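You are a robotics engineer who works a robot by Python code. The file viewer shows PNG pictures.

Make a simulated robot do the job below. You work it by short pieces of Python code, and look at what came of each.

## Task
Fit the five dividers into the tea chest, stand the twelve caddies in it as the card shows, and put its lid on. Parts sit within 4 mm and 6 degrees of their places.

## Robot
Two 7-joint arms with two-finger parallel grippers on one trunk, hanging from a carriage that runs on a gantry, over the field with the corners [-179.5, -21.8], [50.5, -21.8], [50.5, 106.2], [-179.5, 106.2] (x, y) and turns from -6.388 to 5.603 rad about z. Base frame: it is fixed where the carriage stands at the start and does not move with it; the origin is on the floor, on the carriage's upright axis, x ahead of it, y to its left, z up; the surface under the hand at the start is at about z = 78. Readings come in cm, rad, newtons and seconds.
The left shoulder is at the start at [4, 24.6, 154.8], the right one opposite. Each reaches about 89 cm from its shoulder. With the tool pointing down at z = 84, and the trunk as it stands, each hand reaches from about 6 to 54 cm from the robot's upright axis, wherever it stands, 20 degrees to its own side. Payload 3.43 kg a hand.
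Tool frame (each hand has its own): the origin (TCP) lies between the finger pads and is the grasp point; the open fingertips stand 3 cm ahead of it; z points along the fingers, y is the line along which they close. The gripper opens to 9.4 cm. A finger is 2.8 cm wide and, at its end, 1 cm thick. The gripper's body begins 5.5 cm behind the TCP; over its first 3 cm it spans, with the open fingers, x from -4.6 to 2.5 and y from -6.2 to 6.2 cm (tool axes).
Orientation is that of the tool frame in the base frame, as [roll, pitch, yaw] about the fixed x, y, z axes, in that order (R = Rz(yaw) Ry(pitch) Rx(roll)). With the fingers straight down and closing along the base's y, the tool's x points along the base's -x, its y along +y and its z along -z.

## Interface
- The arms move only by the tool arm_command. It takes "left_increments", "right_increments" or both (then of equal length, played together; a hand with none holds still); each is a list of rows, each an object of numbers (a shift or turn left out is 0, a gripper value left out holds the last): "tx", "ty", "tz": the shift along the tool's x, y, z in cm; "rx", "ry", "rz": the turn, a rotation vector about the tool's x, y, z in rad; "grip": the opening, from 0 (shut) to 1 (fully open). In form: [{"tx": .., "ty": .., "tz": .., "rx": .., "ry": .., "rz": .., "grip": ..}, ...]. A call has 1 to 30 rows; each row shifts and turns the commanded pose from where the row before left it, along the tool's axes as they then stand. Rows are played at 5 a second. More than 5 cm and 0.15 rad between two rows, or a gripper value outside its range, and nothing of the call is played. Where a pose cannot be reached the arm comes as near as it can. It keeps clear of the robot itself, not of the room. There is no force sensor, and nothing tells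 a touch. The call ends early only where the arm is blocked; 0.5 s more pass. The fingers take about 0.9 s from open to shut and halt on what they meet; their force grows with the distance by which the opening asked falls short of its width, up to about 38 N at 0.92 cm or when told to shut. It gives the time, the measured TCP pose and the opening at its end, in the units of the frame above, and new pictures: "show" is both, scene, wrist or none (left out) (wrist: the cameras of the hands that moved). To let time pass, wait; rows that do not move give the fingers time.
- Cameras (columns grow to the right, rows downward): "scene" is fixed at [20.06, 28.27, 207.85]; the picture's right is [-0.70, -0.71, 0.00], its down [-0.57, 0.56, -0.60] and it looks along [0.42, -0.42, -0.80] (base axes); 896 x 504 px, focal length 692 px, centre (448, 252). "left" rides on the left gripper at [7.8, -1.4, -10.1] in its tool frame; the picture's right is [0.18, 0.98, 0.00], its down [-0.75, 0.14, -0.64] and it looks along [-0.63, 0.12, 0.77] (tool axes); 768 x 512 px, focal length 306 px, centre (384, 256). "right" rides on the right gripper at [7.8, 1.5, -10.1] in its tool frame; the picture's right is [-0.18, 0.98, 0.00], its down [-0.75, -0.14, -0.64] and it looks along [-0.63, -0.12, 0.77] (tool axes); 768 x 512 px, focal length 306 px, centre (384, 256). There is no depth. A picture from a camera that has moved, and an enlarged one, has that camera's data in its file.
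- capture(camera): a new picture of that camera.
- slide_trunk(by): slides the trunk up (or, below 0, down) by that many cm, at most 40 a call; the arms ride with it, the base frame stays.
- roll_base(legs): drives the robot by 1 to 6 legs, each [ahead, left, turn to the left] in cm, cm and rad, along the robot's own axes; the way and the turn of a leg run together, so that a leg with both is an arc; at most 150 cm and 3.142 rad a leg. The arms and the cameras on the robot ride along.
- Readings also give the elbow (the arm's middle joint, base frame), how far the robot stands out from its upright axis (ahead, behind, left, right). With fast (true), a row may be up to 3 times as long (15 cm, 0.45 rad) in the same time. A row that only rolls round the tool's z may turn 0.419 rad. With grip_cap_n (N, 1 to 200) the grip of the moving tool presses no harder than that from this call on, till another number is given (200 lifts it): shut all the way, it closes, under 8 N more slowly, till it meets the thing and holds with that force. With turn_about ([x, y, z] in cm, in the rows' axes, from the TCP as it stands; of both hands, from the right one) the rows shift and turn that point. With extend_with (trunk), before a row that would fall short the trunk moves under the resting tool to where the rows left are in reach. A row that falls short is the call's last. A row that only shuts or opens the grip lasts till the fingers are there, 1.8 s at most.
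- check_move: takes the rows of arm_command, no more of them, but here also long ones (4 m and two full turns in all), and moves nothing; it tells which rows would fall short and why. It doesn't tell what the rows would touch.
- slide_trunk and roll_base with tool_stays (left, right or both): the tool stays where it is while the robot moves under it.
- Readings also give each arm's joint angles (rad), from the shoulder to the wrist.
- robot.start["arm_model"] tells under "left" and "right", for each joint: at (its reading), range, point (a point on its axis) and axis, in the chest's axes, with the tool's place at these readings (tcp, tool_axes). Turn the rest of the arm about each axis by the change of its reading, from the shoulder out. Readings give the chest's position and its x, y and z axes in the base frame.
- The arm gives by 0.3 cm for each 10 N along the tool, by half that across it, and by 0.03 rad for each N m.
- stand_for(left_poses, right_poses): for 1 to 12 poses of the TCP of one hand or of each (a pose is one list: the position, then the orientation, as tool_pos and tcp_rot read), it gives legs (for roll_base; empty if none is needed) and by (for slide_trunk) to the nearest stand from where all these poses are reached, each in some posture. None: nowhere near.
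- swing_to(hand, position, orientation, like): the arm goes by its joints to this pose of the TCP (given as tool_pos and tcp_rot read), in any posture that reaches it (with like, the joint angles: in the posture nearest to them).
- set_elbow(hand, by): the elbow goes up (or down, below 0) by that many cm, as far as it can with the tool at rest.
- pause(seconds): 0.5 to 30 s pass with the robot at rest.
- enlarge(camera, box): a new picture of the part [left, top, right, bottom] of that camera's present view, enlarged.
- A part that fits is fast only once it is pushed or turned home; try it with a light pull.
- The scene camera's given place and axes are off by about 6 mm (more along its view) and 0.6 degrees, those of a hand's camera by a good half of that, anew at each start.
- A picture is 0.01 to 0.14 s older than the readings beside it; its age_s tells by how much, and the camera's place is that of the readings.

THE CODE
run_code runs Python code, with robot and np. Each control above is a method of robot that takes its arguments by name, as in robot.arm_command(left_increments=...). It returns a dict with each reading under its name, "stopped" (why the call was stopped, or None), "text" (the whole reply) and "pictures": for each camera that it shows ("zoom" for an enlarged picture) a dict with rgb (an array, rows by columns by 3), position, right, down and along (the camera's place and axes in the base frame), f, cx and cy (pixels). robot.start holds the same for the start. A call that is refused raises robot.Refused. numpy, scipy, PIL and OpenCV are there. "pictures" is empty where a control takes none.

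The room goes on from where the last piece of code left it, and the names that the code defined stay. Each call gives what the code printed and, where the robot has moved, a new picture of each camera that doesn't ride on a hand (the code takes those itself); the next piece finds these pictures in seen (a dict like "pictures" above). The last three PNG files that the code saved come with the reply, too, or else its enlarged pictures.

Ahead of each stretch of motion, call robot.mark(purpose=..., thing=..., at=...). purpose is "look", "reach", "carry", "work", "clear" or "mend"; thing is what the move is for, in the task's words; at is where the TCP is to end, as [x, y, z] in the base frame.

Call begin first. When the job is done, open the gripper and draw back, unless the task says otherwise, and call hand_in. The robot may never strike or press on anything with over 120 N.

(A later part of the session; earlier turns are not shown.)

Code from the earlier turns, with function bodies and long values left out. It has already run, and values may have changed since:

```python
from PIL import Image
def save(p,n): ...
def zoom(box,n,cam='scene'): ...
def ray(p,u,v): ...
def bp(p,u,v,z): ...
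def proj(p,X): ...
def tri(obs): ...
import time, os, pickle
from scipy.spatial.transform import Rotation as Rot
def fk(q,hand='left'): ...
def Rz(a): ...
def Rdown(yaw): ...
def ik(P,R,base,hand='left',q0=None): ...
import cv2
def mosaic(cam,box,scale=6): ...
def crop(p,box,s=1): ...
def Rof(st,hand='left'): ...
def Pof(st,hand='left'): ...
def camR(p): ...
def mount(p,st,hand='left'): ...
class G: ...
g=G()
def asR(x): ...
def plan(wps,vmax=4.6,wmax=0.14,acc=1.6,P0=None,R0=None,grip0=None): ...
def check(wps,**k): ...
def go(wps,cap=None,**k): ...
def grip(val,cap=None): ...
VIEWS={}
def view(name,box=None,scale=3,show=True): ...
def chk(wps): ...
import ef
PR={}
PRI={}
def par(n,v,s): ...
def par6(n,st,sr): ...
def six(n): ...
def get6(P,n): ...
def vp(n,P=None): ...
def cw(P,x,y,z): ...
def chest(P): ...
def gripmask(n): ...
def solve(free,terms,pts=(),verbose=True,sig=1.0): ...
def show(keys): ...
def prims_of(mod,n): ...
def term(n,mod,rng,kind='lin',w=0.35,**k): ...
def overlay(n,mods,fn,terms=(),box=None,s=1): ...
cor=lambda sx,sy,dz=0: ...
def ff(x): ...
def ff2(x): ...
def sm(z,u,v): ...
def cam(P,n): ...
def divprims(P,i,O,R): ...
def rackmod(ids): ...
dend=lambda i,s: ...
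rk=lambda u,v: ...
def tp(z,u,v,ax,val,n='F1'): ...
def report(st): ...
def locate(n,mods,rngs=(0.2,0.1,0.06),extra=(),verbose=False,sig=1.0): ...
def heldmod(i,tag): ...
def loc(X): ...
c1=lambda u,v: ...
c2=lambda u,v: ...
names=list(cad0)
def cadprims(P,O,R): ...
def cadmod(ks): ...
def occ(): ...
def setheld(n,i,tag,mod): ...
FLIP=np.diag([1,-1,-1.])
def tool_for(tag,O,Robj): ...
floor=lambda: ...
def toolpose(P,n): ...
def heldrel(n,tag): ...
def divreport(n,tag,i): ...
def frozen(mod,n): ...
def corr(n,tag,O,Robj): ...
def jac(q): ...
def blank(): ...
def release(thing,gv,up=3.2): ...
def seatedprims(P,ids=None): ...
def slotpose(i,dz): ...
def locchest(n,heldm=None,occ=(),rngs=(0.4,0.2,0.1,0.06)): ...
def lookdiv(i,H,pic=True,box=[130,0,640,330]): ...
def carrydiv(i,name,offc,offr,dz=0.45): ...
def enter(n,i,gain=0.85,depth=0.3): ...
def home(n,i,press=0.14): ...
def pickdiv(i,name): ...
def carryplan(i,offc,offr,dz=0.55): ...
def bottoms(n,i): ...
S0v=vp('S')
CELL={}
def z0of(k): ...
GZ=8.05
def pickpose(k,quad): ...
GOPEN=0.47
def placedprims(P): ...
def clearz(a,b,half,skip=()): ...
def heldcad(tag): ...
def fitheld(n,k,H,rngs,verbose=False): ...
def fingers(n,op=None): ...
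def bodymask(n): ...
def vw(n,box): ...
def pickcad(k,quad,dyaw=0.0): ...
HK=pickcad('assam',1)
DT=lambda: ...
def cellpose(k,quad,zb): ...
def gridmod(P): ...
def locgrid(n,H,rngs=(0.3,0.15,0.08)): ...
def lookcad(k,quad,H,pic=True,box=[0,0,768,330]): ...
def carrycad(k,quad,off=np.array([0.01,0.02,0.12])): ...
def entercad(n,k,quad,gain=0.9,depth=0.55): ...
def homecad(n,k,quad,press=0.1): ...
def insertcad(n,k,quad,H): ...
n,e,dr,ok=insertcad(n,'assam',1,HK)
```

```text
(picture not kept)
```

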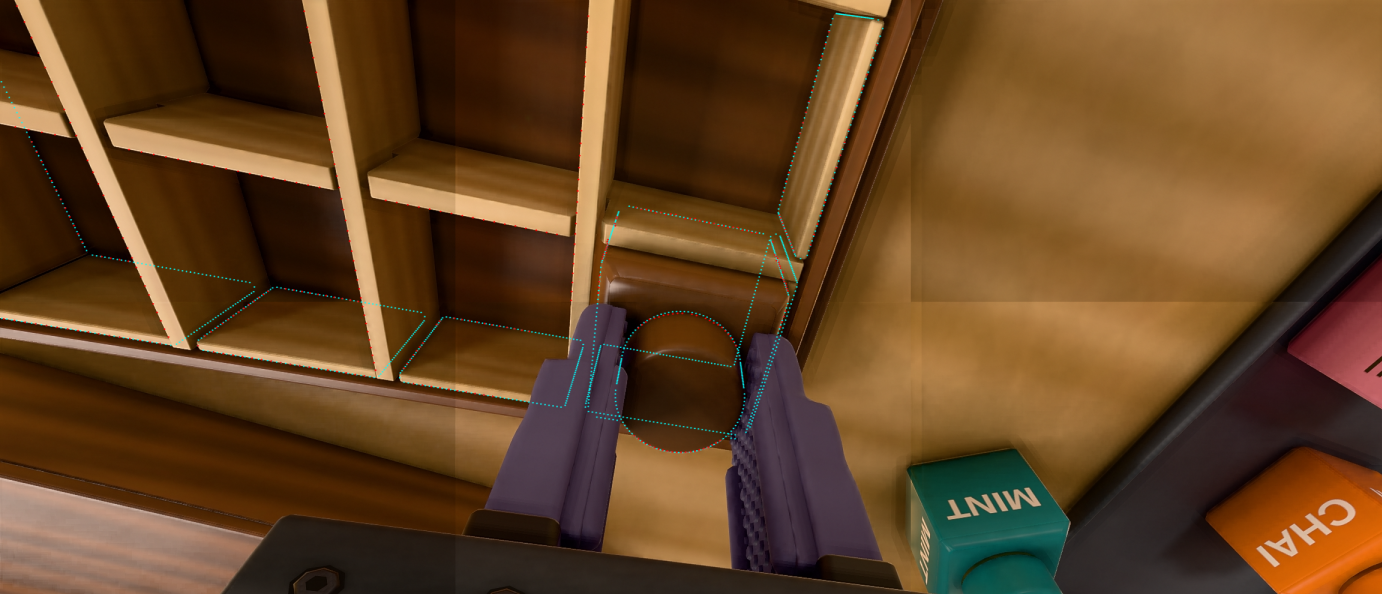

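```python
def fitheld(n,k,H,rngs,verbose=False):
    oc=fingers(n)+[dict(p,grow=0.1) for p in seatedprims(PR)+chest(PR)+placedprims(PR)]
    for rng in rngs:
        TH=[(n,H,ef.match(VIEWS[n],cam(PR,n),prims_of(H,n),rng,'lab',thr=0.02,step=0.15,occ=oc,mask=bodymask(n)),0.3)]; solve(six('h'+k),TH,verbose=rng==rngs[-1])
    show(six('h'+k)); return TH
def homecad(n,k,quad,press=0.08):
    V=VIEWS[n]; p_,R_=corr(n,'h'+k,*cellpose(k,quad,floor()+0.05)); d=p_-V['cP']; d[:2]*=0.6; p_=V['cP']+d
    go([dict(p=p_-[0,0,press],v=1.2)],acc=0.9)
def tighten(k):
    for a,s in [('tx',.04),('ty',.03),('tz',.05),('rx',.004),('ry',.006),('rz',.012)]: PRI[f'h{k}.{a}']=(PR[f'h{k}.{a}'],s)
def letgo(k):
    release(k+' caddy',GOPEN,up=2.6); g.placed.append(k)
letgo('assam')
HK=pickcad('mint',1); tighten('mint'); os.replace('o.png','p.png'); Image.open('p.png').resize((540,445)).save('p1.png'); os.remove('p.png')
carrycad('mint',1,off=np.array([-0.02,0.07,0.15]))
n,e,dr=lookcad('mint',1,HK)
```

```text
t 93.9 pos [ 63.7  -25.69  89.82] rot [3.141, 0.002, 1.624] open 4.41 | meas-cmd [0.04 0.07 0.33] [ 0.0015 -0.0012  0.0007] | q [-0.21, 0.1, -0.3, 1.87, 0.4, -1.65, 0.12] 
10 rows t 96.2 pos [ 78.64 -32.62  86.31] rot [-3.14, -0.003, 2.049] open 4.41 | meas-cmd [-0.01  0.08  0.18] [0.0019 0.0028 0.0006] | q [-0.05, -0.02, 0.2, 1.62, 0.44, -1.56, -0.0] 
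t 97.4 pos [ 78.64 -32.63  86.34] rot [-3.14, -0.002, 2.049] open 3.09 | meas-cmd [-0.01  0.07  0.21] [0.001  0.0023 0.0006] | q [-0.05, -0.02, 0.2, 1.62, 0.44, -1.56, -0.0] 
expected [-0.0233  0.0133  8.0967] [-0.0016 -0.002   0.0006]
   [('Pmint', 130, 0.3)] []
hmint.tx=0.0120(0.014), hmint.ty=-0.0030(0.016), hmint.tz=8.1571(0.035), hmint.rx=-0.0008(0.003), hmint.ry=-0.0017(0.004), hmint.rz=-0.0011(0.008)
13 rows t 100.9 pos [ 58.16 -25.98  91.81] rot [-3.14, -0.002, 1.615] open 3.09 | meas-cmd [0.01 0.08 0.17] [ 0.0002  0.0008 -0.003 ] | q [-0.15, 0.06, -0.34, 1.87, 0.06, -1.71, 0.49] 
   [('V16', 135, 0.21), ('V16', 146, 1.83)] []
V16 tool [ 58.11  -25.998  91.81 ] pos-vs-cmd [-0.044  0.059  0.173] rot-vs-cmd [ 0.0003  0.0012 -0.0026] vs reading [-0.05  -0.018 -0.     0.     0.     0.   ] sd [0.017 0.019 0.014]
   [('V16', 130, 0.24)] []
hmint.tx=0.0144(0.013), hmint.ty=0.0014(0.014), hmint.tz=8.1567(0.030), hmint.rx=-0.0014(0.003), hmint.ry=0.0020(0.004), hmint.rz=0.0010(0.007)
   >> mint bottom vs cell [-0.029 -0.004  4.546] rot [ 0.0041  0.0007 -0.0047]
at 101 s; pictures: scene, p1.png, o.png
```

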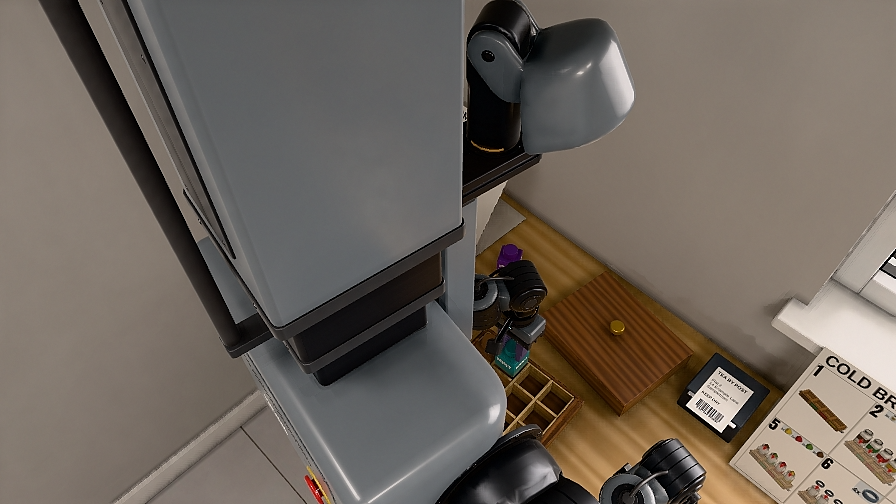

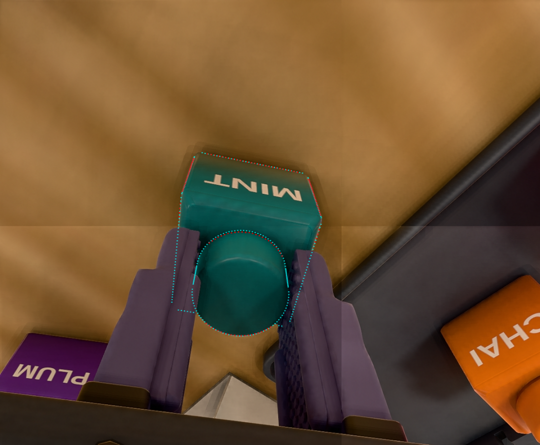

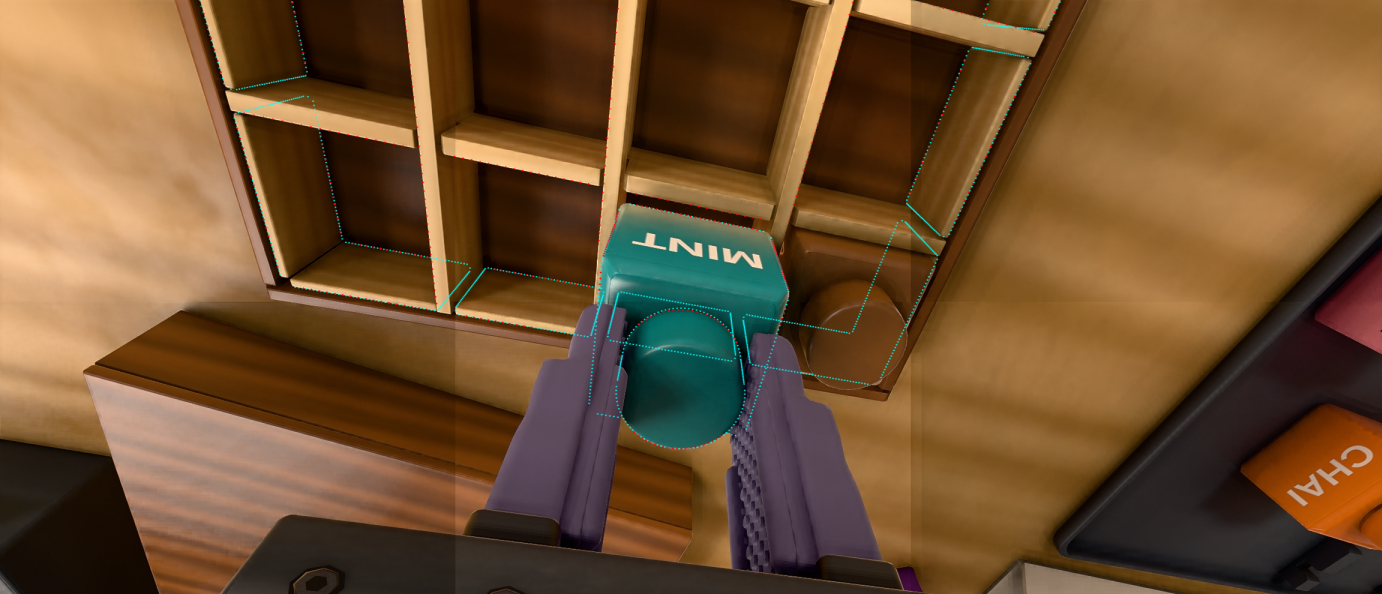

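```python
n,e,dr,ok=insertcad(n,'mint',1,HK); print(ok)
L1f=vp('L1'); L1f.update(f=306.4,cx=384.,cy=256.)
top,er=tri([(S0v,522.5,148.5),(L1f,741,337)]); bot,er2=tri([(vp('S'),1407,606),(vp('L1'),1251,283)]); print(top,er,bot,er2)
p,y=pickpose('plum',1)
for yy in(y,y+0.3):
    R=Rdown(yy); best=99
    for tx in np.linspace(-4.6,2.5,8):
        for ty in np.linspace(-6.2,6.2,13):
            for tz in(-5.5,-8.5,-12):
                X=p+R@[tx,ty,tz]; d=top-bot; t=np.clip((X-bot)@d/(d@d),0,1); C=bot+t*d; C[0]=max(C[0],X[0]); best=min(best,np.linalg.norm(X-C))
    print(yy,best)
```

```text
4 rows t 102.0 pos [ 58.07 -25.85  90.58] rot [-3.14, -0.002, 1.615] open 3.09 | meas-cmd [-0.11  0.17  0.07] [ 0.0031  0.0013 -0.0063] | q [-0.15, 0.06, -0.34, 1.84, 0.06, -1.68, 0.49] 
   [('V17', 131, 0.2), ('V17', 135, 2.11)] []
V17 tool [ 58.14  -25.979  90.734] pos-vs-cmd [-0.035  0.044  0.221] rot-vs-cmd [ 0.0031  0.0015 -0.0059] vs reading [ 0.07  -0.129  0.154  0.     0.     0.   ] sd [0.016 0.019 0.013]
   [('V17', 104, 0.45)] []
hmint.tx=0.0113(0.021), hmint.ty=-0.0007(0.016), hmint.tz=8.1556(0.030), hmint.rx=-0.0008(0.003), hmint.ry=0.0006(0.005), hmint.rz=-0.0013(0.009)
   >> mint bottom vs cell [0.    0.011 3.471] rot [ 0.0026  0.0011 -0.0024]
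5 rows t 103.3 pos [ 58.18 -25.84  87.32] rot [-3.14, -0.002, 1.615] open 3.09 | meas-cmd [0.01 0.18 0.31] [ 0.0031  0.0013 -0.0063] | q [-0.15, 0.05, -0.34, 1.75, 0.06, -1.59, 0.48] 
   [('V18', 130, 0.19), ('V18', 130, 2.52)] []
V18 tool [ 58.098 -25.961  87.371] pos-vs-cmd [-0.072  0.055  0.359] rot-vs-cmd [ 0.0031  0.0018 -0.0057] vs reading [-0.082 -0.121  0.051  0.     0.     0.001] sd [0.014 0.017 0.01 ]
   [('V18', 60, 0.76)] []
hmint.tx=-0.0013(0.028), hmint.ty=-0.0024(0.019), hmint.tz=8.1645(0.034), hmint.rx=-0.0008(0.003), hmint.ry=0.0003(0.005), hmint.rz=-0.0021(0.009)
   >> mint bottom vs cell [-0.045  0.018  0.1  ] rot [ 0.0023  0.0014 -0.0014]
True
[ 83.5306 -55.8154 104.3604] [[0.1, -0.1], [0.2, -0.3]] [ 83.6296 -40.612   79.0702] [[0.0, 0.4], [0.2, 0.3]]
2.0654087187156294 0.5235289897562426
2.365408718715629 1.7649672287979967
at 103 s; pictures: scene, n.png, o.png
```

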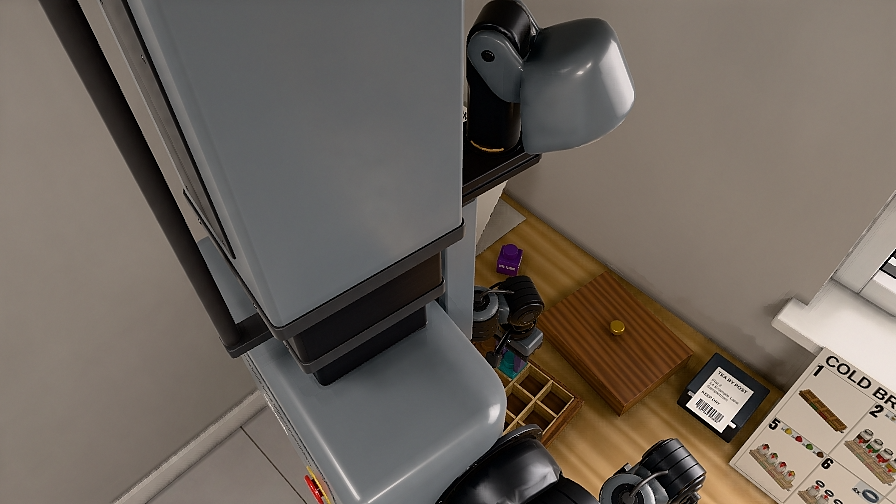

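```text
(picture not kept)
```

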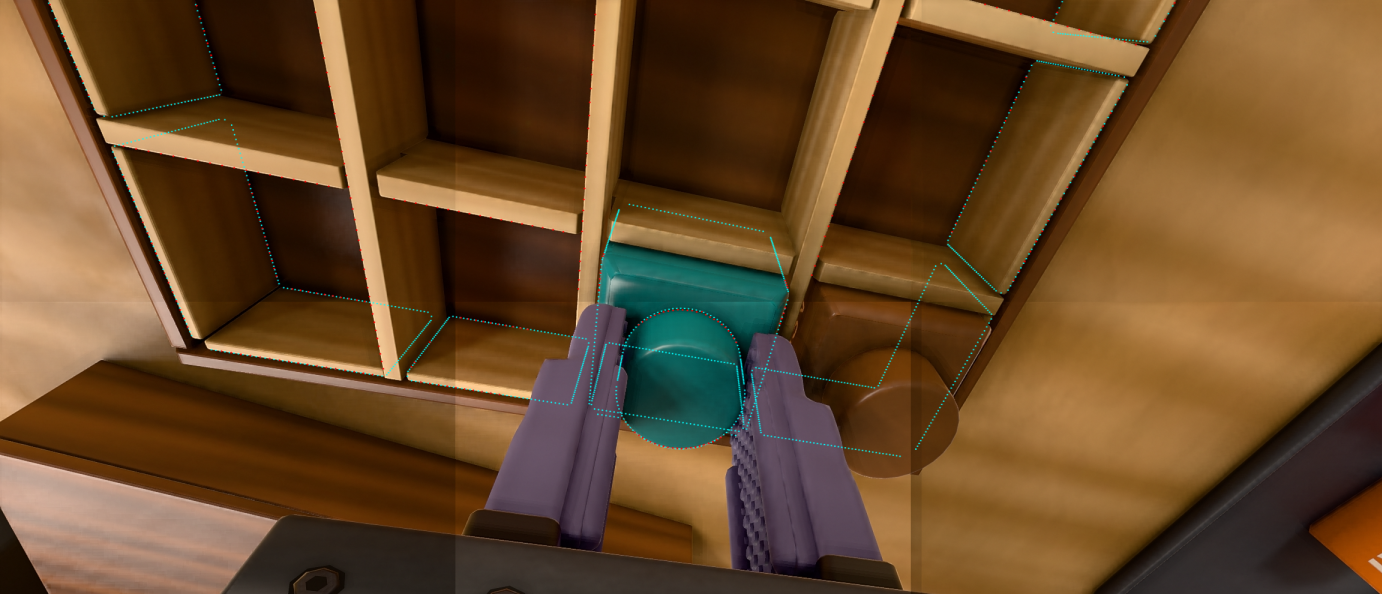

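```python
def cardclear(p,yy):
    R=Rdown(yy); best=99
    for tx in np.linspace(-4.6,2.5,8):
        for ty in np.linspace(-6.2,6.2,13):
            for tz in(-5.5,-8.5,-12):
                X=p+R@[tx,ty,tz]; d=top-bot; t=np.clip((X-bot)@d/(d@d),0,1); C=bot+t*d; C[0]=max(C[0],X[0]); best=min(best,np.linalg.norm(X-C))
    return best
print([(yy,round(cardclear(p,yy),2)) for yy in(2.5,2.6,2.7,2.8,2.9,3.0)])
def small(fn):
    im=Image.open('o.png'); im.resize((im.width//2,im.height//2)).save(fn); os.remove('o.png')
letgo('mint')
HK=pickcad('plum',1,dyaw=0.7); tighten('plum'); small('p1.png')
```

```text
[(2.5, np.float64(2.17)), (2.6, np.float64(2.43)), (2.7, np.float64(2.64)), (2.8, np.float64(2.73)), (2.9, np.float64(2.75)), (3.0, np.float64(2.71))]
t 105.0 pos [ 58.19 -26.    89.6 ] rot [-3.14, 0.0, 1.615] open 4.4 | meas-cmd [ 0.02  0.02 -0.01] [ 0.0011  0.0012 -0.0063] | q [-0.15, 0.06, -0.34, 1.82, 0.06, -1.66, 0.48] 
15 rows t 108.2 pos [ 76.63 -46.2   86.23] rot [-3.141, 0.0, 2.765] open 4.4 | meas-cmd [0.15 0.07 0.1 ] [-0.0006  0.0002 -0.0004] | q [0.37, 0.03, 0.19, 1.09, 0.36, -1.46, 0.8] 
t 109.4 pos [ 76.63 -46.22  86.26] rot [-3.139, 0.0, 2.765] open 3.09 | meas-cmd [0.15 0.05 0.13] [-0.0024  0.001  -0.0004] | q [0.37, 0.03, 0.19, 1.1, 0.36, -1.46, 0.8] 
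expected [ 0.0736 -0.0017  8.0568] [-0.0025  0.0009  0.6996]
   [('Pplum', 116, 0.23)] []
hplum.tx=0.0476(0.016), hplum.ty=-0.0091(0.011), hplum.tz=8.0813(0.043), hplum.rx=0.0006(0.003), hplum.ry=0.0030(0.004), hplum.rz=0.7047(0.007)
at 109 s; pictures: scene, p1.png
```

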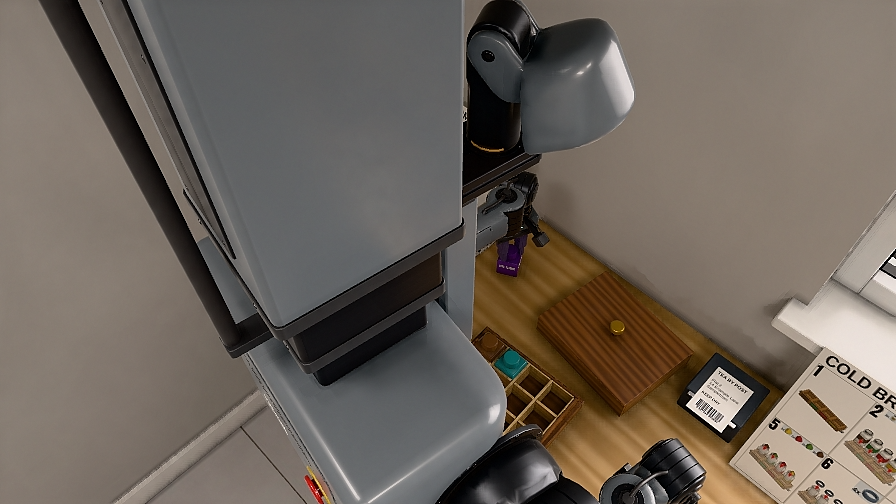

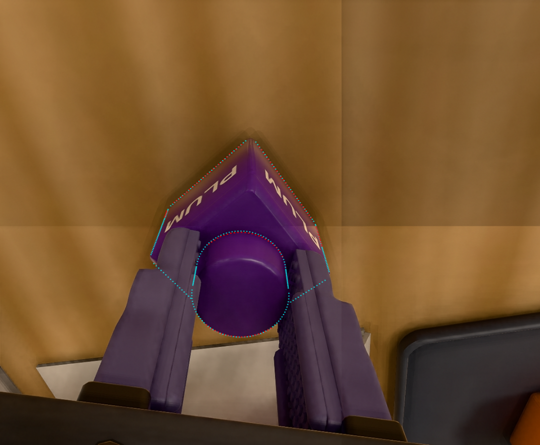

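```python
def place(k,quad,H,off=np.array([-0.02,0.06,0.15])):
    carrycad(k,quad,off=off); n,e,dr=lookcad(k,quad,H); small('p2.png')
    assert np.abs(e[:2]).max()<0.3 and np.abs(dr).max()<0.04 and e[2]>4.1,'check hover'
    n,e,dr,ok=insertcad(n,k,quad,H); print('OK' if ok else 'CHECK'); 
    if os.path.exists('n.png'): os.remove('n.png')
    return ok
ok=place('plum',1,HK)
```

```text
18 rows t 113.5 pos [ 46.85 -15.56  91.65] rot [-3.141, 0.004, 2.324] open 3.09 | meas-cmd [0.2  0.01 0.09] [-0.0008 -0.0006  0.0002] | q [-0.04, 0.17, -0.95, 1.87, 0.44, -1.72, 1.44] 
   [('V19', 161, 0.25), ('V19', 34, 1.52)] []
V19 tool [ 46.791 -15.483  91.692] pos-vs-cmd [0.14  0.092 0.131] rot-vs-cmd [-0.0006 -0.0008  0.0011] vs reading [-0.059  0.077  0.042  0.    -0.     0.001] sd [0.012 0.013 0.024]
   [('V19', 117, 0.22)] []
hplum.tx=0.0560(0.013), hplum.ty=-0.0158(0.010), hplum.tz=8.0678(0.033), hplum.rx=0.0014(0.003), hplum.ry=0.0061(0.004), hplum.rz=0.7049(0.006)
   >> plum bottom vs cell [0.156 0.02  4.517] rot [0.0018 0.0011 0.0009]
4 rows t 114.6 pos [ 46.62 -15.63  90.54] rot [3.14, 0.006, 2.324] open 3.09 | meas-cmd [ 0.12 -0.04  0.07] [ 0.0005 -0.0028  0.0008] | q [-0.05, 0.16, -0.94, 1.84, 0.44, -1.69, 1.43] 
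   [('V20', 158, 0.28), ('V20', 35, 1.44)] []
V20 tool [ 46.704 -15.552  90.599] pos-vs-cmd [0.2   0.034 0.132] rot-vs-cmd [ 0.0004 -0.0026  0.0018] vs reading [ 0.084  0.078  0.059 -0.     0.     0.001] sd [0.012 0.013 0.023]
   [('V20', 91, 0.29)] []
hplum.tx=0.0533(0.018), hplum.ty=-0.0178(0.013), hplum.tz=8.0648(0.033), hplum.rx=0.0013(0.003), hplum.ry=0.0054(0.004), hplum.rz=0.7041(0.007)
   >> plum bottom vs cell [ 0.087 -0.051  3.427] rot [ 0.001  -0.0018  0.0018]
5 rows t 115.9 pos [ 46.57 -15.36  87.37] rot [-3.141, 0.006, 2.324] open 3.09 | meas-cmd [0.11 0.19 0.36] [-0.001  -0.0012  0.0008] | q [-0.09, 0.13, -0.9, 1.74, 0.43, -1.59, 1.4] 
   [('V21', 70, 0.31), ('V21', 29, 0.62)] []
V21 tool [ 46.628 -15.435  87.289] pos-vs-cmd [0.17  0.119 0.28 ] rot-vs-cmd [-0.0008 -0.0012  0.0009] vs reading [ 0.058 -0.075 -0.081  0.    -0.     0.   ] sd [0.016 0.019 0.04 ]
   [('V21', 46, 0.33)] []
hplum.tx=0.0395(0.029), hplum.ty=-0.0068(0.022), hplum.tz=8.0865(0.035), hplum.rx=0.0009(0.003), hplum.ry=0.0037(0.005), hplum.rz=0.7047(0.012)
   >> plum bottom vs cell [0.023 0.057 0.096] rot [-0.0017 -0.0015  0.0003]
OK
at 116 s; pictures: scene, p2.png, o.png
```

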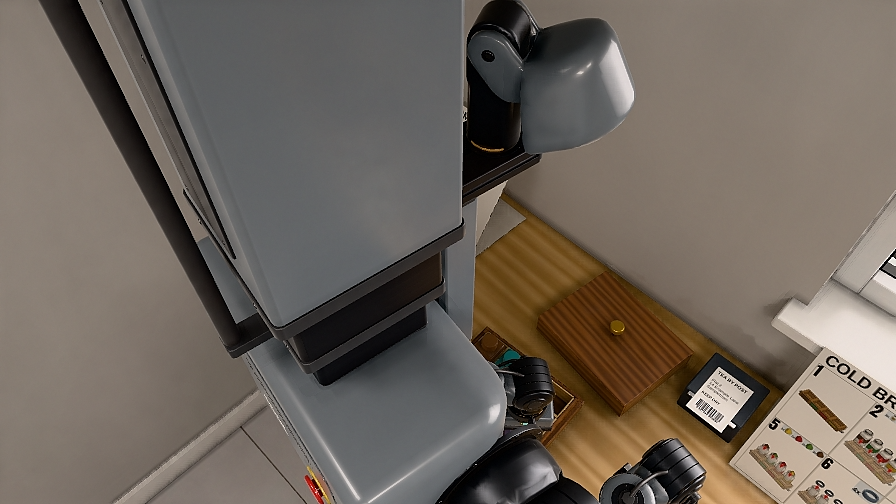

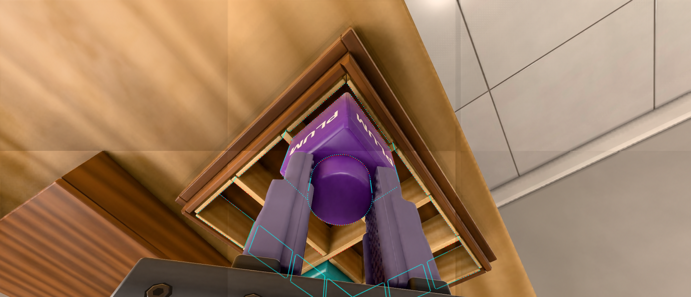

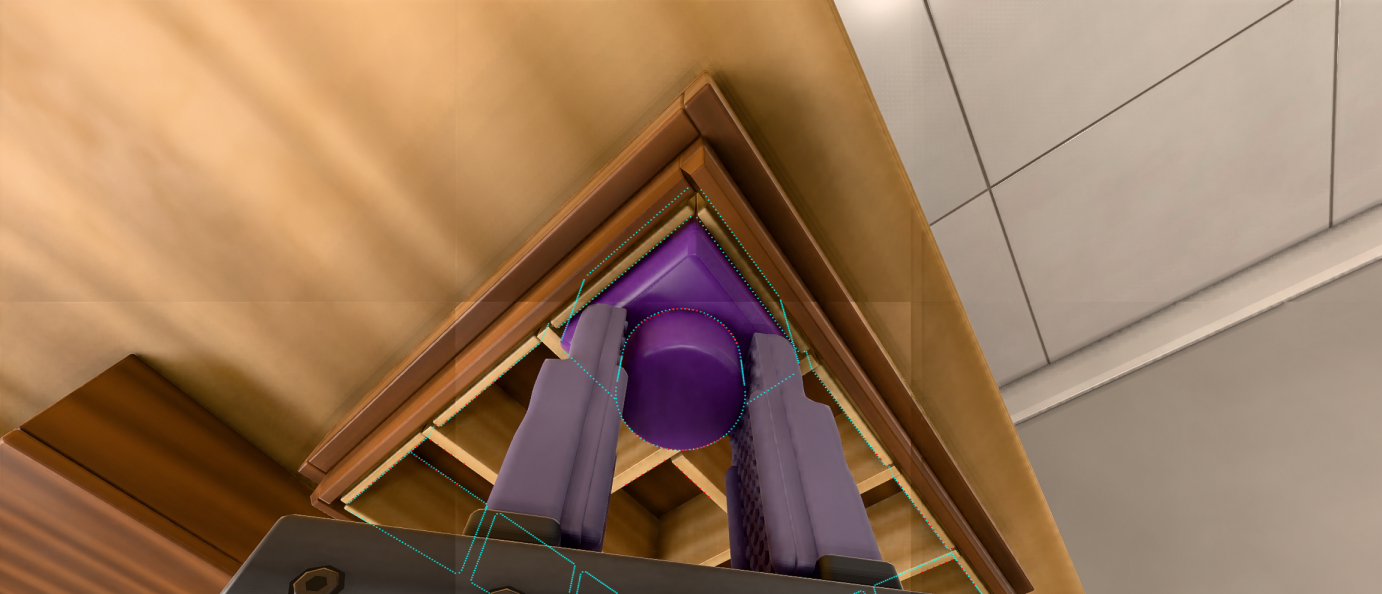

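```python
def precheck(k,quad,dyaw):
    p,y=pickpose(k,quad); y+=dyaw; c=cw(PR,*CELL[k],floor()+GZ); yc=PR['c.yaw']+quad*np.pi/2+dyaw
    P=g.P.copy();R=g.R.copy();rows=[]
    for pp,yy in [([g.P[0],g.P[1],91],R),([p[0],p[1],91],y),(p,y),([p[0],p[1],96],y),([c[0],c[1],96],yc),(c,yc)]:
        R2=asR(yy); t=R.T@(np.array(pp)-P); rv=Rot.from_matrix(R.T@R2).as_rotvec()
        rows.append(dict(tx=float(t[0]),ty=float(t[1]),tz=float(t[2]),rx=float(rv[0]),ry=float(rv[1]),rz=float(rv[2]))); P=np.array(pp,float);R=R2
    return robot.check_move(left_increments=rows)['text']
def cycle(k,quad=2):
    global HK
    for dy in(0.0,0.25,0.5):
        txt=precheck(k,quad,dy)
        if 'every row' in txt: break
        print(dy,txt)
    else: raise RuntimeError('no reach')
    HK=pickcad(k,quad,dyaw=dy); tighten(k); small('p1.png')
    assert 2.9<g.st['left_opening']<3.3 and abs(PR[f'h{k}.tx'])<0.4
    return place(k,quad,HK)
letgo('plum'); ok=cycle('rose')
```

```text
t 117.5 pos [ 46.54 -15.55  89.69] rot [-3.141, 0.004, 2.324] open 4.48 | meas-cmd [0.08 0.   0.08] [0.0005 0.0002 0.0008] | q [-0.06, 0.15, -0.93, 1.81, 0.44, -1.66, 1.42] 
16 rows t 121.0 pos [ 88.63 -20.22  86.78] rot [-3.141, -0.001, 3.141] open 4.48 | meas-cmd [0.22 0.15 0.21] [-0.0006  0.001  -0.0007] | q [-0.24, -0.16, 0.54, 1.85, 0.61, -1.55, 0.56] 
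t 122.3 pos [ 88.64 -20.22  86.78] rot [3.141, 0.001, 3.141] open 3.09 | meas-cmd [0.23 0.15 0.21] [ 0.0006 -0.001  -0.0007] | q [-0.24, -0.16, 0.54, 1.85, 0.61, -1.55, 0.56] 
expected [ 0.1209 -0.052   8.0947] [ 0.0006  0.001  -0.0007]
   [('Prose', 132, 0.19)] []
hrose.tx=0.1909(0.014), hrose.ty=-0.0100(0.016), hrose.tz=8.1470(0.033), hrose.rx=-0.0003(0.003), hrose.ry=0.0019(0.003), hrose.rz=-0.0031(0.008)
14 rows t 125.4 pos [ 63.63 -20.11  91.66] rot [-3.14, 0.004, -3.101] open 3.09 | meas-cmd [0.08 0.13 0.03] [-0.0012 -0.0021 -0.0047] | q [-0.32, 0.23, -0.44, 2.05, 0.55, -1.68, 1.71] 
   [('V22', 83, 0.25), ('V22', 67, 3.14)] []
V22 tool [ 63.635 -20.023  91.707] pos-vs-cmd [0.089 0.22  0.08 ] rot-vs-cmd [-0.001  -0.0022 -0.0045] vs reading [ 0.005  0.087  0.047  0.    -0.     0.   ] sd [0.035 0.034 0.064]
   [('V22', 132, 0.19)] []
hrose.tx=0.1875(0.012), hrose.ty=-0.0102(0.014), hrose.tz=8.1695(0.029), hrose.rx=-0.0004(0.003), hrose.ry=0.0017(0.004), hrose.rz=-0.0018(0.007)
   >> rose bottom vs cell [0.137 0.146 4.43 ] rot [-0.0009 -0.0023 -0.0057]
4 rows t 126.5 pos [ 63.48 -20.14  90.76] rot [-3.14, 0.004, -3.09] open 3.09 | meas-cmd [0.03 0.24 0.14] [-0.0018 -0.0038  0.0024] | q [-0.32, 0.21, -0.43, 2.02, 0.55, -1.66, 1.7] 
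   [('V23', 78, 0.12), ('V23', 54, 2.94)] []
V23 tool [ 63.439 -20.186  90.718] pos-vs-cmd [-0.008  0.199  0.099] rot-vs-cmd [-0.0019 -0.0036  0.0023] vs reading [-0.041 -0.046 -0.042 -0.     0.    -0.   ] sd [0.036 0.034 0.061]
   [('V23', 104, 0.29)] []
hrose.tx=0.1862(0.021), hrose.ty=-0.0102(0.016), hrose.tz=8.1726(0.030), hrose.rx=-0.0003(0.003), hrose.ry=0.0025(0.005), hrose.rz=-0.0030(0.009)
   >> rose bottom vs cell [-0.067 -0.012  3.438] rot [-0.0013 -0.0014  0.0062]
5 rows t 127.8 pos [ 63.46 -20.28  87.4 ] rot [-3.139, 0.001, -3.092] open 3.09 | meas-cmd [-0.03  0.1   0.25] [-0.0029 -0.0008  0.0004] | q [-0.34, 0.13, -0.38, 1.92, 0.54, -1.56, 1.64] 
   [('V24', 78, 0.23), ('V24', 66, 4.46)] []
V24 tool [ 63.556 -20.186  87.439] pos-vs-cmd [0.063 0.197 0.288] rot-vs-cmd [-0.0027 -0.001   0.0004] vs reading [ 0.096  0.094  0.039  0.    -0.     0.   ] sd [0.035 0.034 0.051]
   [('V24', 64, 0.64)] []
hrose.tx=0.1822(0.027), hrose.ty=-0.0068(0.019), hrose.tz=8.1754(0.033), hrose.rx=0.0000(0.003), hrose.ry=0.0028(0.005), hrose.rz=-0.0034(0.009)
   >> rose bottom vs cell [ 0.032 -0.019  0.157] rot [-0.0025  0.0015  0.0047]
CHECK
at 128 s; pictures: scene, p1.png, p2.png, o.png
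```

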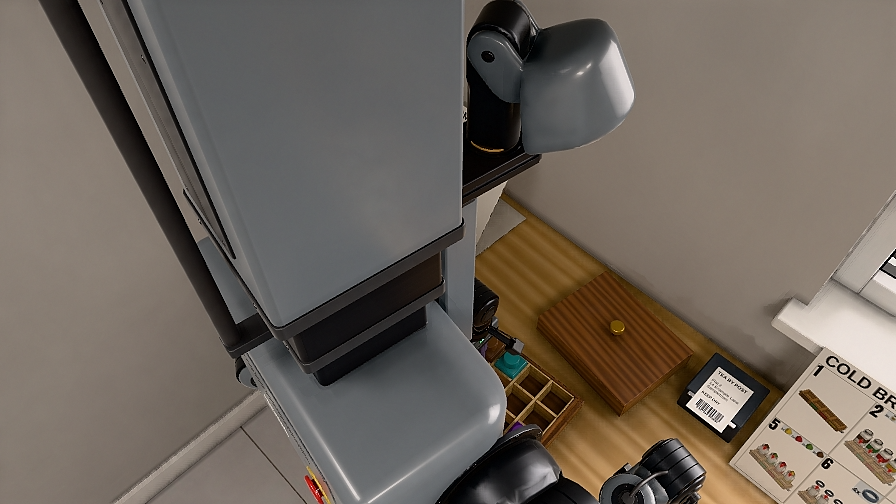

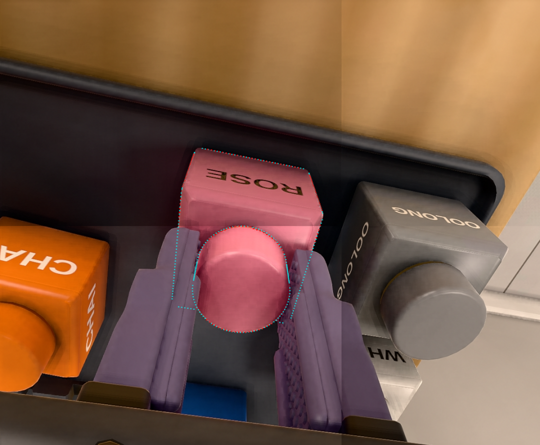

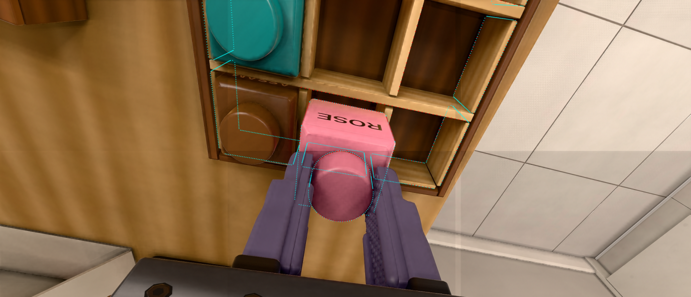

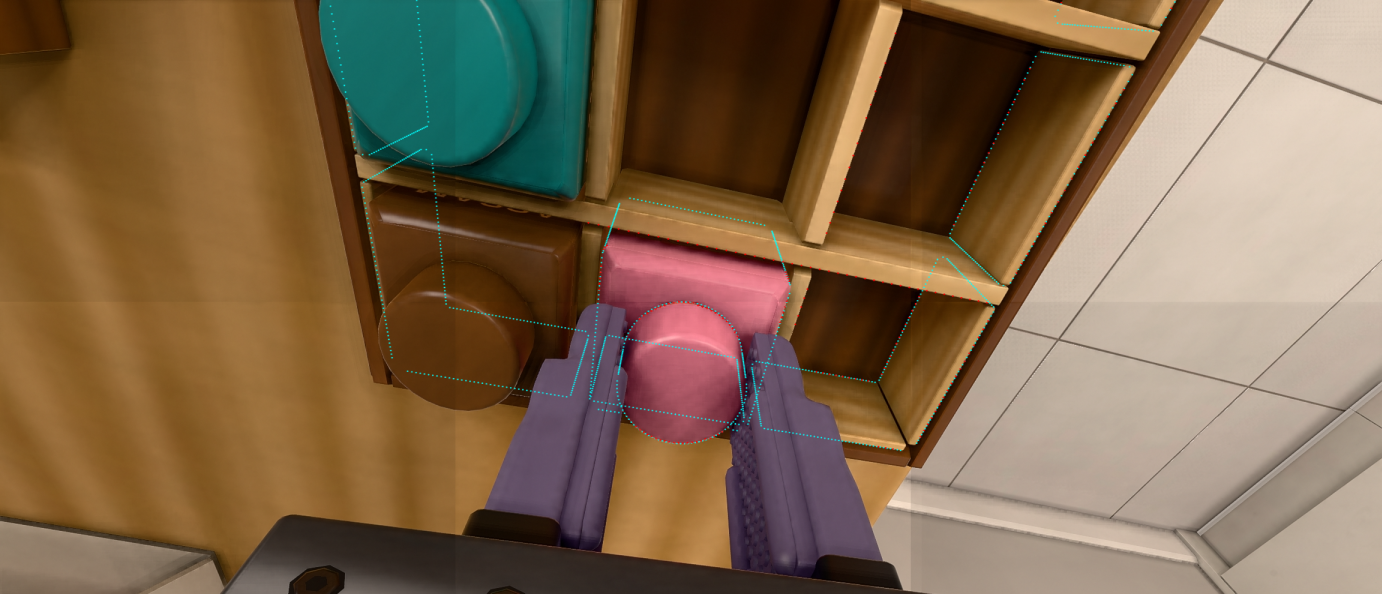

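```python
for n_,v,s in [('o.a',12.5,.2),('o.b',9.75,.2),('o.zt',81.55,.3),('o.zb',78.25,.3),('o.r',0.05,.02),('n.a',11.75,.15),('n.b',9.0,.15),('n.z',82.55,.3),('n.a2',11.58,.15),('n.b2',8.83,.15),('n.z2',83.05,.2)]: par(n_,v,s)
def outer(P):
    R=ef.Rz(P['c.yaw']); O=np.array([P['c.x'],P['c.y'],0])
    return [dict(c=O+[0,0,(P['o.zt']+P['o.zb'])/2],R=R,h=[P['o.a'],P['o.b'],(P['o.zt']-P['o.zb'])/2],r=P['o.r'],skip=lambda u,ax:False),
            dict(c=O+[0,0,(P['n.z']+P['o.zt'])/2],R=R,h=[P['n.a'],P['n.b'],(P['n.z']-P['o.zt'])/2],r=0.0,skip=lambda u,ax:u[2]==-1),
            dict(c=O+[0,0,(P['n.z2']+P['n.z'])/2],R=R,h=[P['n.a2'],P['n.b2'],(P['n.z2']-P['n.z'])/2],r=0.0,skip=lambda u,ax:u[2]!=1)]
OP=['o.a','o.b','o.zt','o.zb','n.a','n.b','n.z','n.a2','n.b2','n.z2']
vs=['A','S','L0','R0','V4','V7','V13','V16','V19','V21','V9','E']
for rng in(0.2,0.1,0.06):
    TO=sum([term(n_,outer,rng,'lab',w=0.2,step=0.4) for n_ in vs],[]); solve(OP,TO)
show(OP)
overlay('A',[outer],'o1.png',TO,box=[330,0,1250,920]); overlay('V19',[outer],'o2.png',TO,box=[500,0,1800,990]); overlay('S',[outer],'o3.png',TO,box=[1150,980,2120,1920])
```

```text
[('A', 272, 0.29), ('S', 358, 0.61), ('L0', 174, 0.16), ('R0', 372, 0.43), ('V4', 233, 0.39), ('V7', 134, 0.27), ('V13', 168, 0.69), ('V16', 158, 1.09), ('V19', 131, 1.51), ('V21', 121, 2.72), ('V9', 73, 0.3), ('E', 172, 0.35)] []
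   [('A', 377, 0.26), ('S', 350, 0.4), ('L0', 173, 0.15), ('R0', 373, 0.45), ('V4', 224, 0.29), ('V7', 136, 0.28), ('V13', 127, 0.63), ('V16', 161, 1.1), ('V19', 150, 1.4), ('V21', 103, 2.35), ('V9', 73, 0.28), ('E', 173, 0.43)] []
   [('A', 372, 0.24), ('S', 350, 0.38), ('L0', 173, 0.13), ('R0', 373, 0.46), ('V4', 233, 0.28), ('V7', 132, 0.24), ('V13', 119, 0.47), ('V16', 158, 1.07), ('V19', 147, 1.44), ('V21', 48, 1.58), ('V9', 65, 0.21), ('E', 173, 0.4)] []
o.a=12.4872(0.011), o.b=9.7246(0.013), o.zt=81.5862(0.032), o.zb=78.2525(0.057), n.a=11.7432(0.018), n.b=9.0033(0.011), n.z=82.7052(0.050), n.a2=11.6306(0.012), n.b2=8.8738(0.007), n.z2=83.0423(0.013)
at 128 s; pictures: o1.png, o2.png, o3.png
```

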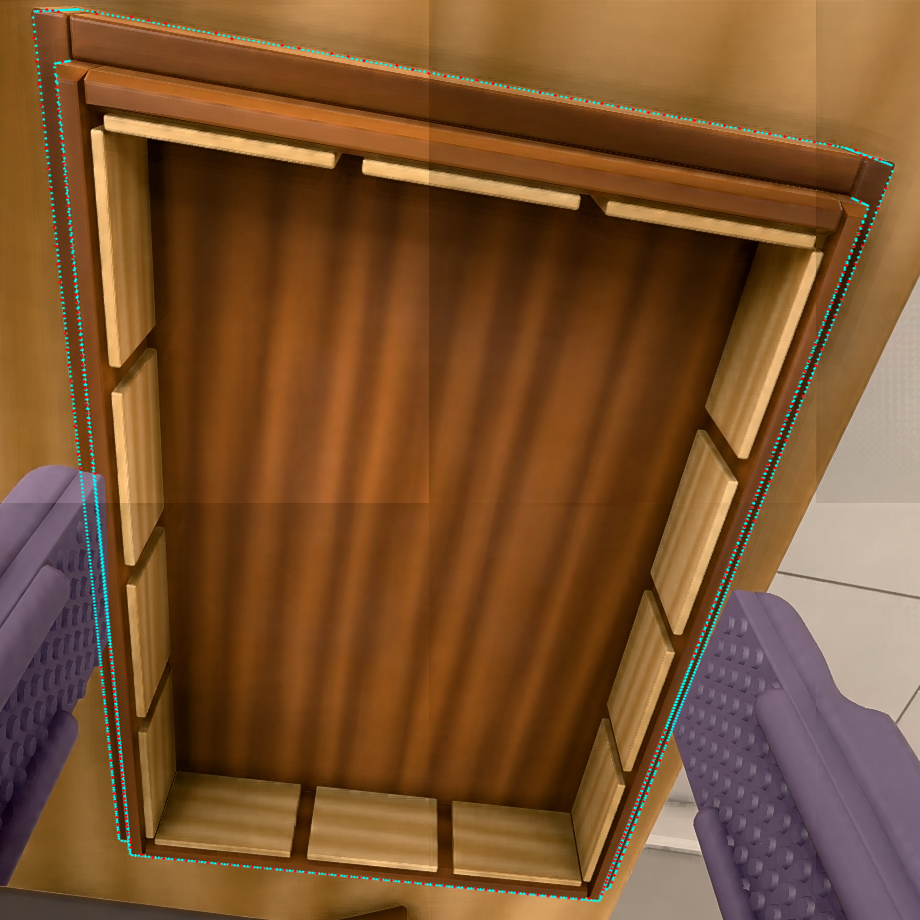

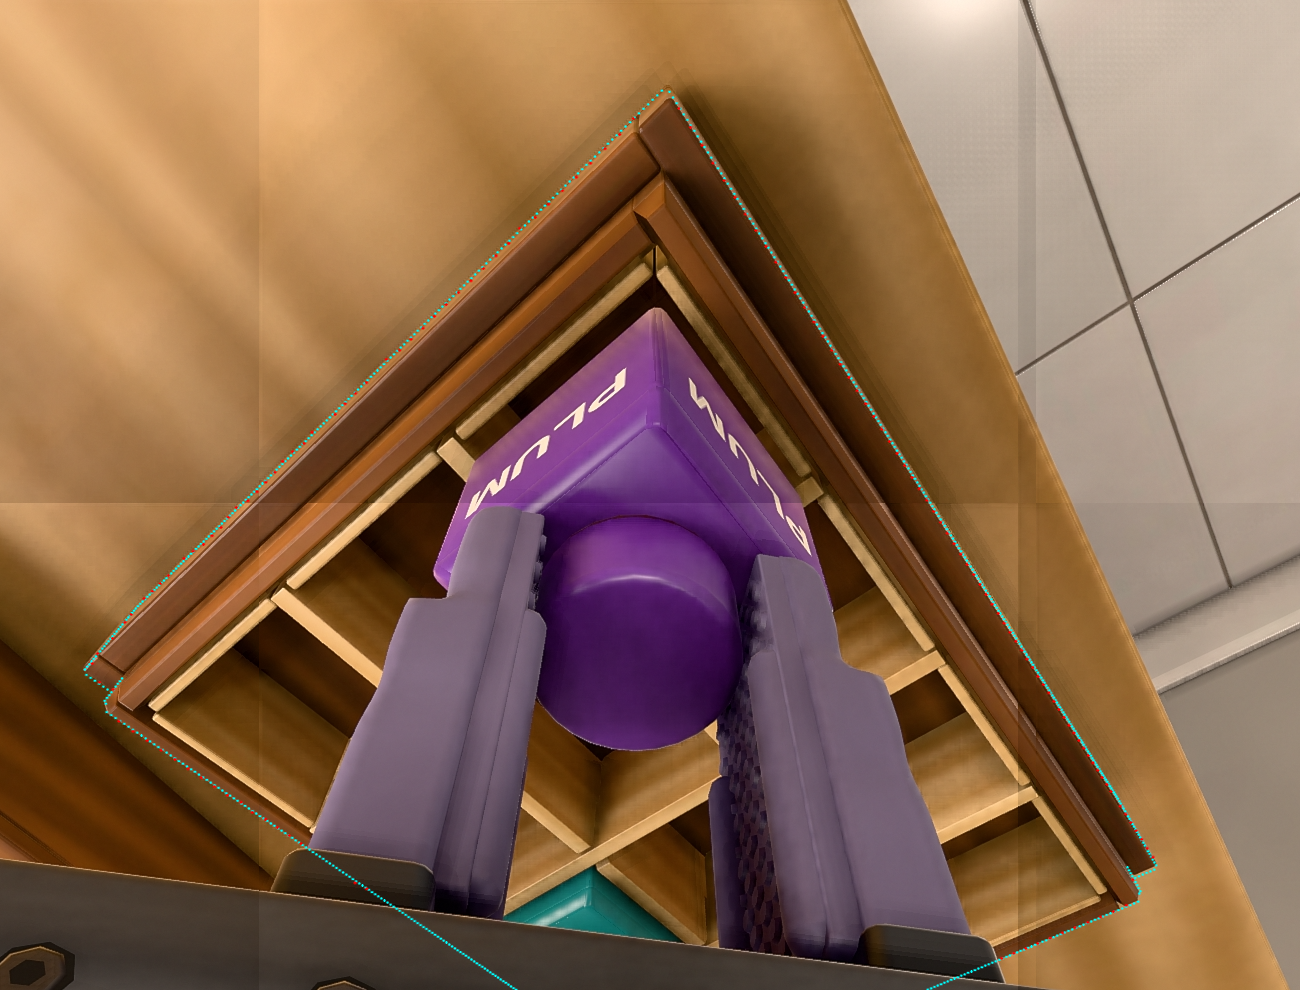

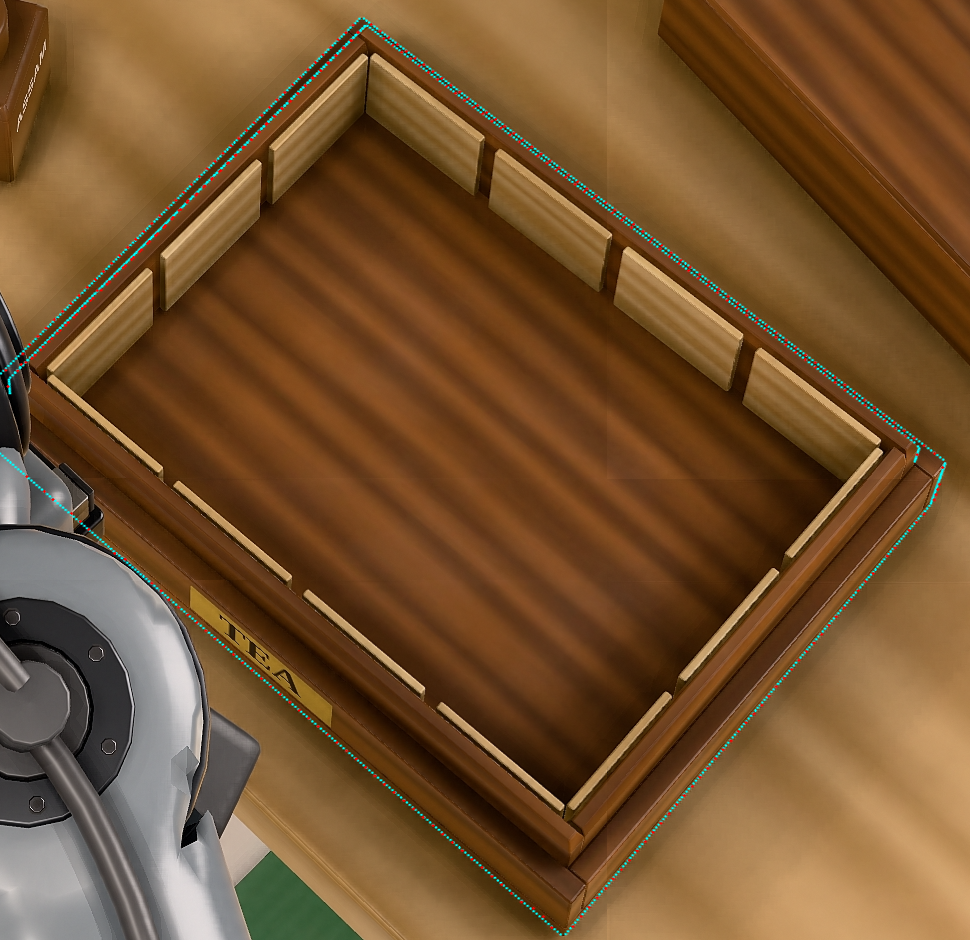

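```python
def locgrid(n,H,rngs=(0.3,0.15,0.08)):
    for rng in rngs:
        oc=[dict(p,grow=0.15) for p in placedprims(PR)]+([dict(p,grow=0.12) for p in prims_of(H,n)] if H else [])+fingers(n)
        T=[]
        for mod,o2,w_,kind in((chest,[dict(p,grow=0.08) for p in seatedprims(PR)],0.3,'lin'),(gridmod,[],0.06,'lin'),(outer,[],0.3,'lab')):
            M=ef.match(VIEWS[n],cam(PR,n),mod(PR),max(rng,0.12) if mod is gridmod else rng,kind,occ=oc+o2,mask=bodymask(n))
            if M is not None and len(M['q']): T.append((n,mod,M,w_))
        solve(six(n),T,verbose=rng==rngs[-1])
    p,R=toolpose(PR,n); print(n,'tool',np.round(p,3),'pos-vs-cmd',np.round(p-VIEWS[n]['cP'],3),'rot-vs-cmd',np.round(Rot.from_matrix(R@VIEWS[n]['cR'].T).as_rotvec(),4),'vs reading',np.round([PR[k] for k in six(n)],3),'sd',np.round([g.sd[k] for k in six(n)[:3]],3))
    return T
for n_ in('V22','V23','V24'): locgrid(n_,HK)
O,R=heldrel('V24','hrose'); print(loc(O)-[*CELL['rose'],floor()])
def insertcad(n,k,quad,H):
    entercad(n,k,quad); n,e,dr=lookcad(k,quad,H,pic=False)
    if e[2]<PR['d.h']-0.35 and np.abs(dr).max()<0.03:
        homecad(n,k,quad); n,e,dr=lookcad(k,quad,H); return n,e,dr,abs(e[2])<0.2
    print('NOT IN'); overlay(n,[chest,H],'o.png',s=0.6); return n,e,dr,False
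letgo('rose'); ok=cycle('sencha')
```

```text
[('V22', 83, 0.21), ('V22', 67, 2.67), ('V22', 232, 0.52)] []
V22 tool [ 63.641 -20.032  91.731] pos-vs-cmd [0.095 0.211 0.104] rot-vs-cmd [-0.0011 -0.002  -0.004 ] vs reading [0.011 0.078 0.071 0.    0.    0.001] sd [0.019 0.014 0.011]
   [('V23', 78, 0.19), ('V23', 54, 3.05), ('V23', 217, 0.23)] []
V23 tool [ 63.43  -20.204  90.748] pos-vs-cmd [-0.016  0.181  0.129] rot-vs-cmd [-0.002  -0.0034  0.0022] vs reading [-0.05  -0.064 -0.012 -0.     0.    -0.   ] sd [0.023 0.013 0.009]
   [('V24', 77, 0.15), ('V24', 66, 3.95), ('V24', 123, 0.34)] []
V24 tool [ 63.575 -20.166  87.408] pos-vs-cmd [0.081 0.217 0.257] rot-vs-cmd [-0.0028 -0.0011  0.0006] vs reading [ 0.115  0.114  0.008  0.    -0.     0.   ] sd [0.024 0.012 0.009]
[ 0.0525 -0.0008  0.1258]
t 129.1 pos [ 63.55 -20.17  89.87] rot [-3.139, 0.001, -3.092] open 4.48 | meas-cmd [0.06 0.21 0.12] [-0.0029 -0.0008  0.0004] | q [-0.33, 0.19, -0.42, 1.99, 0.56, -1.63, 1.68] 
18 rows t 133.0 pos [115.49 -20.29  86.81] rot [-3.142, -0.002, -3.138] open 4.48 | meas-cmd [-0.09  0.09  0.24] [0.0004 0.002  0.0016] | q [0.13, 0.26, 1.16, 1.23, 0.27, -1.51, 0.29] 
t 134.5 pos [115.62 -20.31  86.97] rot [3.14, 0.0, -3.138] open 3.09 | meas-cmd [0.04 0.07 0.4 ] [0.0016 0.     0.0016] | q [0.13, 0.26, 1.16, 1.23, 0.27, -1.51, 0.29] 
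expected [ 0.0192 -0.0174  8.1899] [ 0.0016 -0.      0.0016]
   [('Psencha', 130, 0.29)] []
hsencha.tx=-0.0686(0.015), hsencha.ty=-0.0024(0.017), hsencha.tz=8.1956(0.038), hsencha.rx=-0.0004(0.003), hsencha.ry=0.0012(0.004), hsencha.rz=0.0017(0.008)
20 rows t 138.8 pos [ 63.03 -14.8   91.76] rot [3.138, 0.003, -3.101] open 3.09 | meas-cmd [ 0.   -0.03  0.09] [ 0.004  -0.0017 -0.0094] | q [-0.48, 0.24, -0.41, 2.15, 0.24, -1.63, 2.01] 
   [('V25', 44, 0.51), ('V25', 38, 1.78), ('V25', 149, 0.63)] []
V25 tool [ 63.095 -14.693  91.752] pos-vs-cmd [0.067 0.075 0.077] rot-vs-cmd [ 0.0042 -0.0017 -0.0093] vs reading [ 0.065  0.107 -0.008  0.    -0.     0.   ] sd [0.021 0.014 0.02 ]
   [('V25', 123, 0.18)] []
hsencha.tx=-0.0762(0.013), hsencha.ty=-0.0015(0.014), hsencha.tz=8.2097(0.030), hsencha.rx=-0.0009(0.003), hsencha.ry=0.0007(0.004), hsencha.rz=0.0035(0.007)
   >> sencha bottom vs cell [0.111 0.044 4.436] rot [ 0.0048 -0.0021 -0.0111]
4 rows t 139.9 pos [ 62.89 -14.6   90.88] rot [3.138, 0.001, -3.09] open 3.09 | meas-cmd [-0.06  0.18  0.22] [ 0.0073 -0.0011 -0.0062] | q [-0.48, 0.24, -0.42, 2.13, 0.24, -1.6, 2.01] 
   [('V26', 43, 0.39), ('V26', 19, 0.25), ('V26', 119, 0.61)] []
V26 tool [ 62.966 -14.651  90.743] pos-vs-cmd [0.02  0.127 0.081] rot-vs-cmd [ 0.0073 -0.0013 -0.0061] vs reading [ 0.076 -0.051 -0.137  0.    -0.     0.   ] sd [0.023 0.013 0.019]
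   [('V26', 97, 0.25)] []
hsencha.tx=-0.0733(0.022), hsencha.ty=-0.0016(0.016), hsencha.tz=8.2135(0.030), hsencha.rx=-0.0007(0.003), hsencha.ry=0.0016(0.005), hsencha.rz=0.0027(0.009)
   >> sencha bottom vs cell [-0.035  0.092  3.423] rot [0.0043 0.0007 0.0007]
5 rows t 141.1 pos [ 62.99 -14.7   87.47] rot [3.138, 0.001, -3.09] open 3.09 | meas-cmd [0.02 0.11 0.26] [ 0.0073 -0.0011 -0.0062] | q [-0.48, 0.2, -0.39, 2.03, 0.24, -1.51, 1.98] 
   [('V27', 42, 0.41), ('V27', 39, 3.12), ('V27', 120, 0.34)] []
V27 tool [ 63.03  -14.695  87.428] pos-vs-cmd [0.063 0.116 0.219] rot-vs-cmd [ 0.0074 -0.0011 -0.0063] vs reading [ 0.04   0.005 -0.042  0.    -0.    -0.   ] sd [0.021 0.011 0.016]
   [('V27', 65, 0.85)] []
hsencha.tx=-0.0796(0.028), hsencha.ty=-0.0033(0.019), hsencha.tz=8.2180(0.033), hsencha.rx=-0.0005(0.003), hsencha.ry=0.0025(0.005), hsencha.rz=0.0012(0.009)
   >> sencha bottom vs cell [0.032 0.044 0.103] rot [0.0041 0.0017 0.002 ]
OK
at 141 s; pictures: scene, p1.png, p2.png, o.png
```

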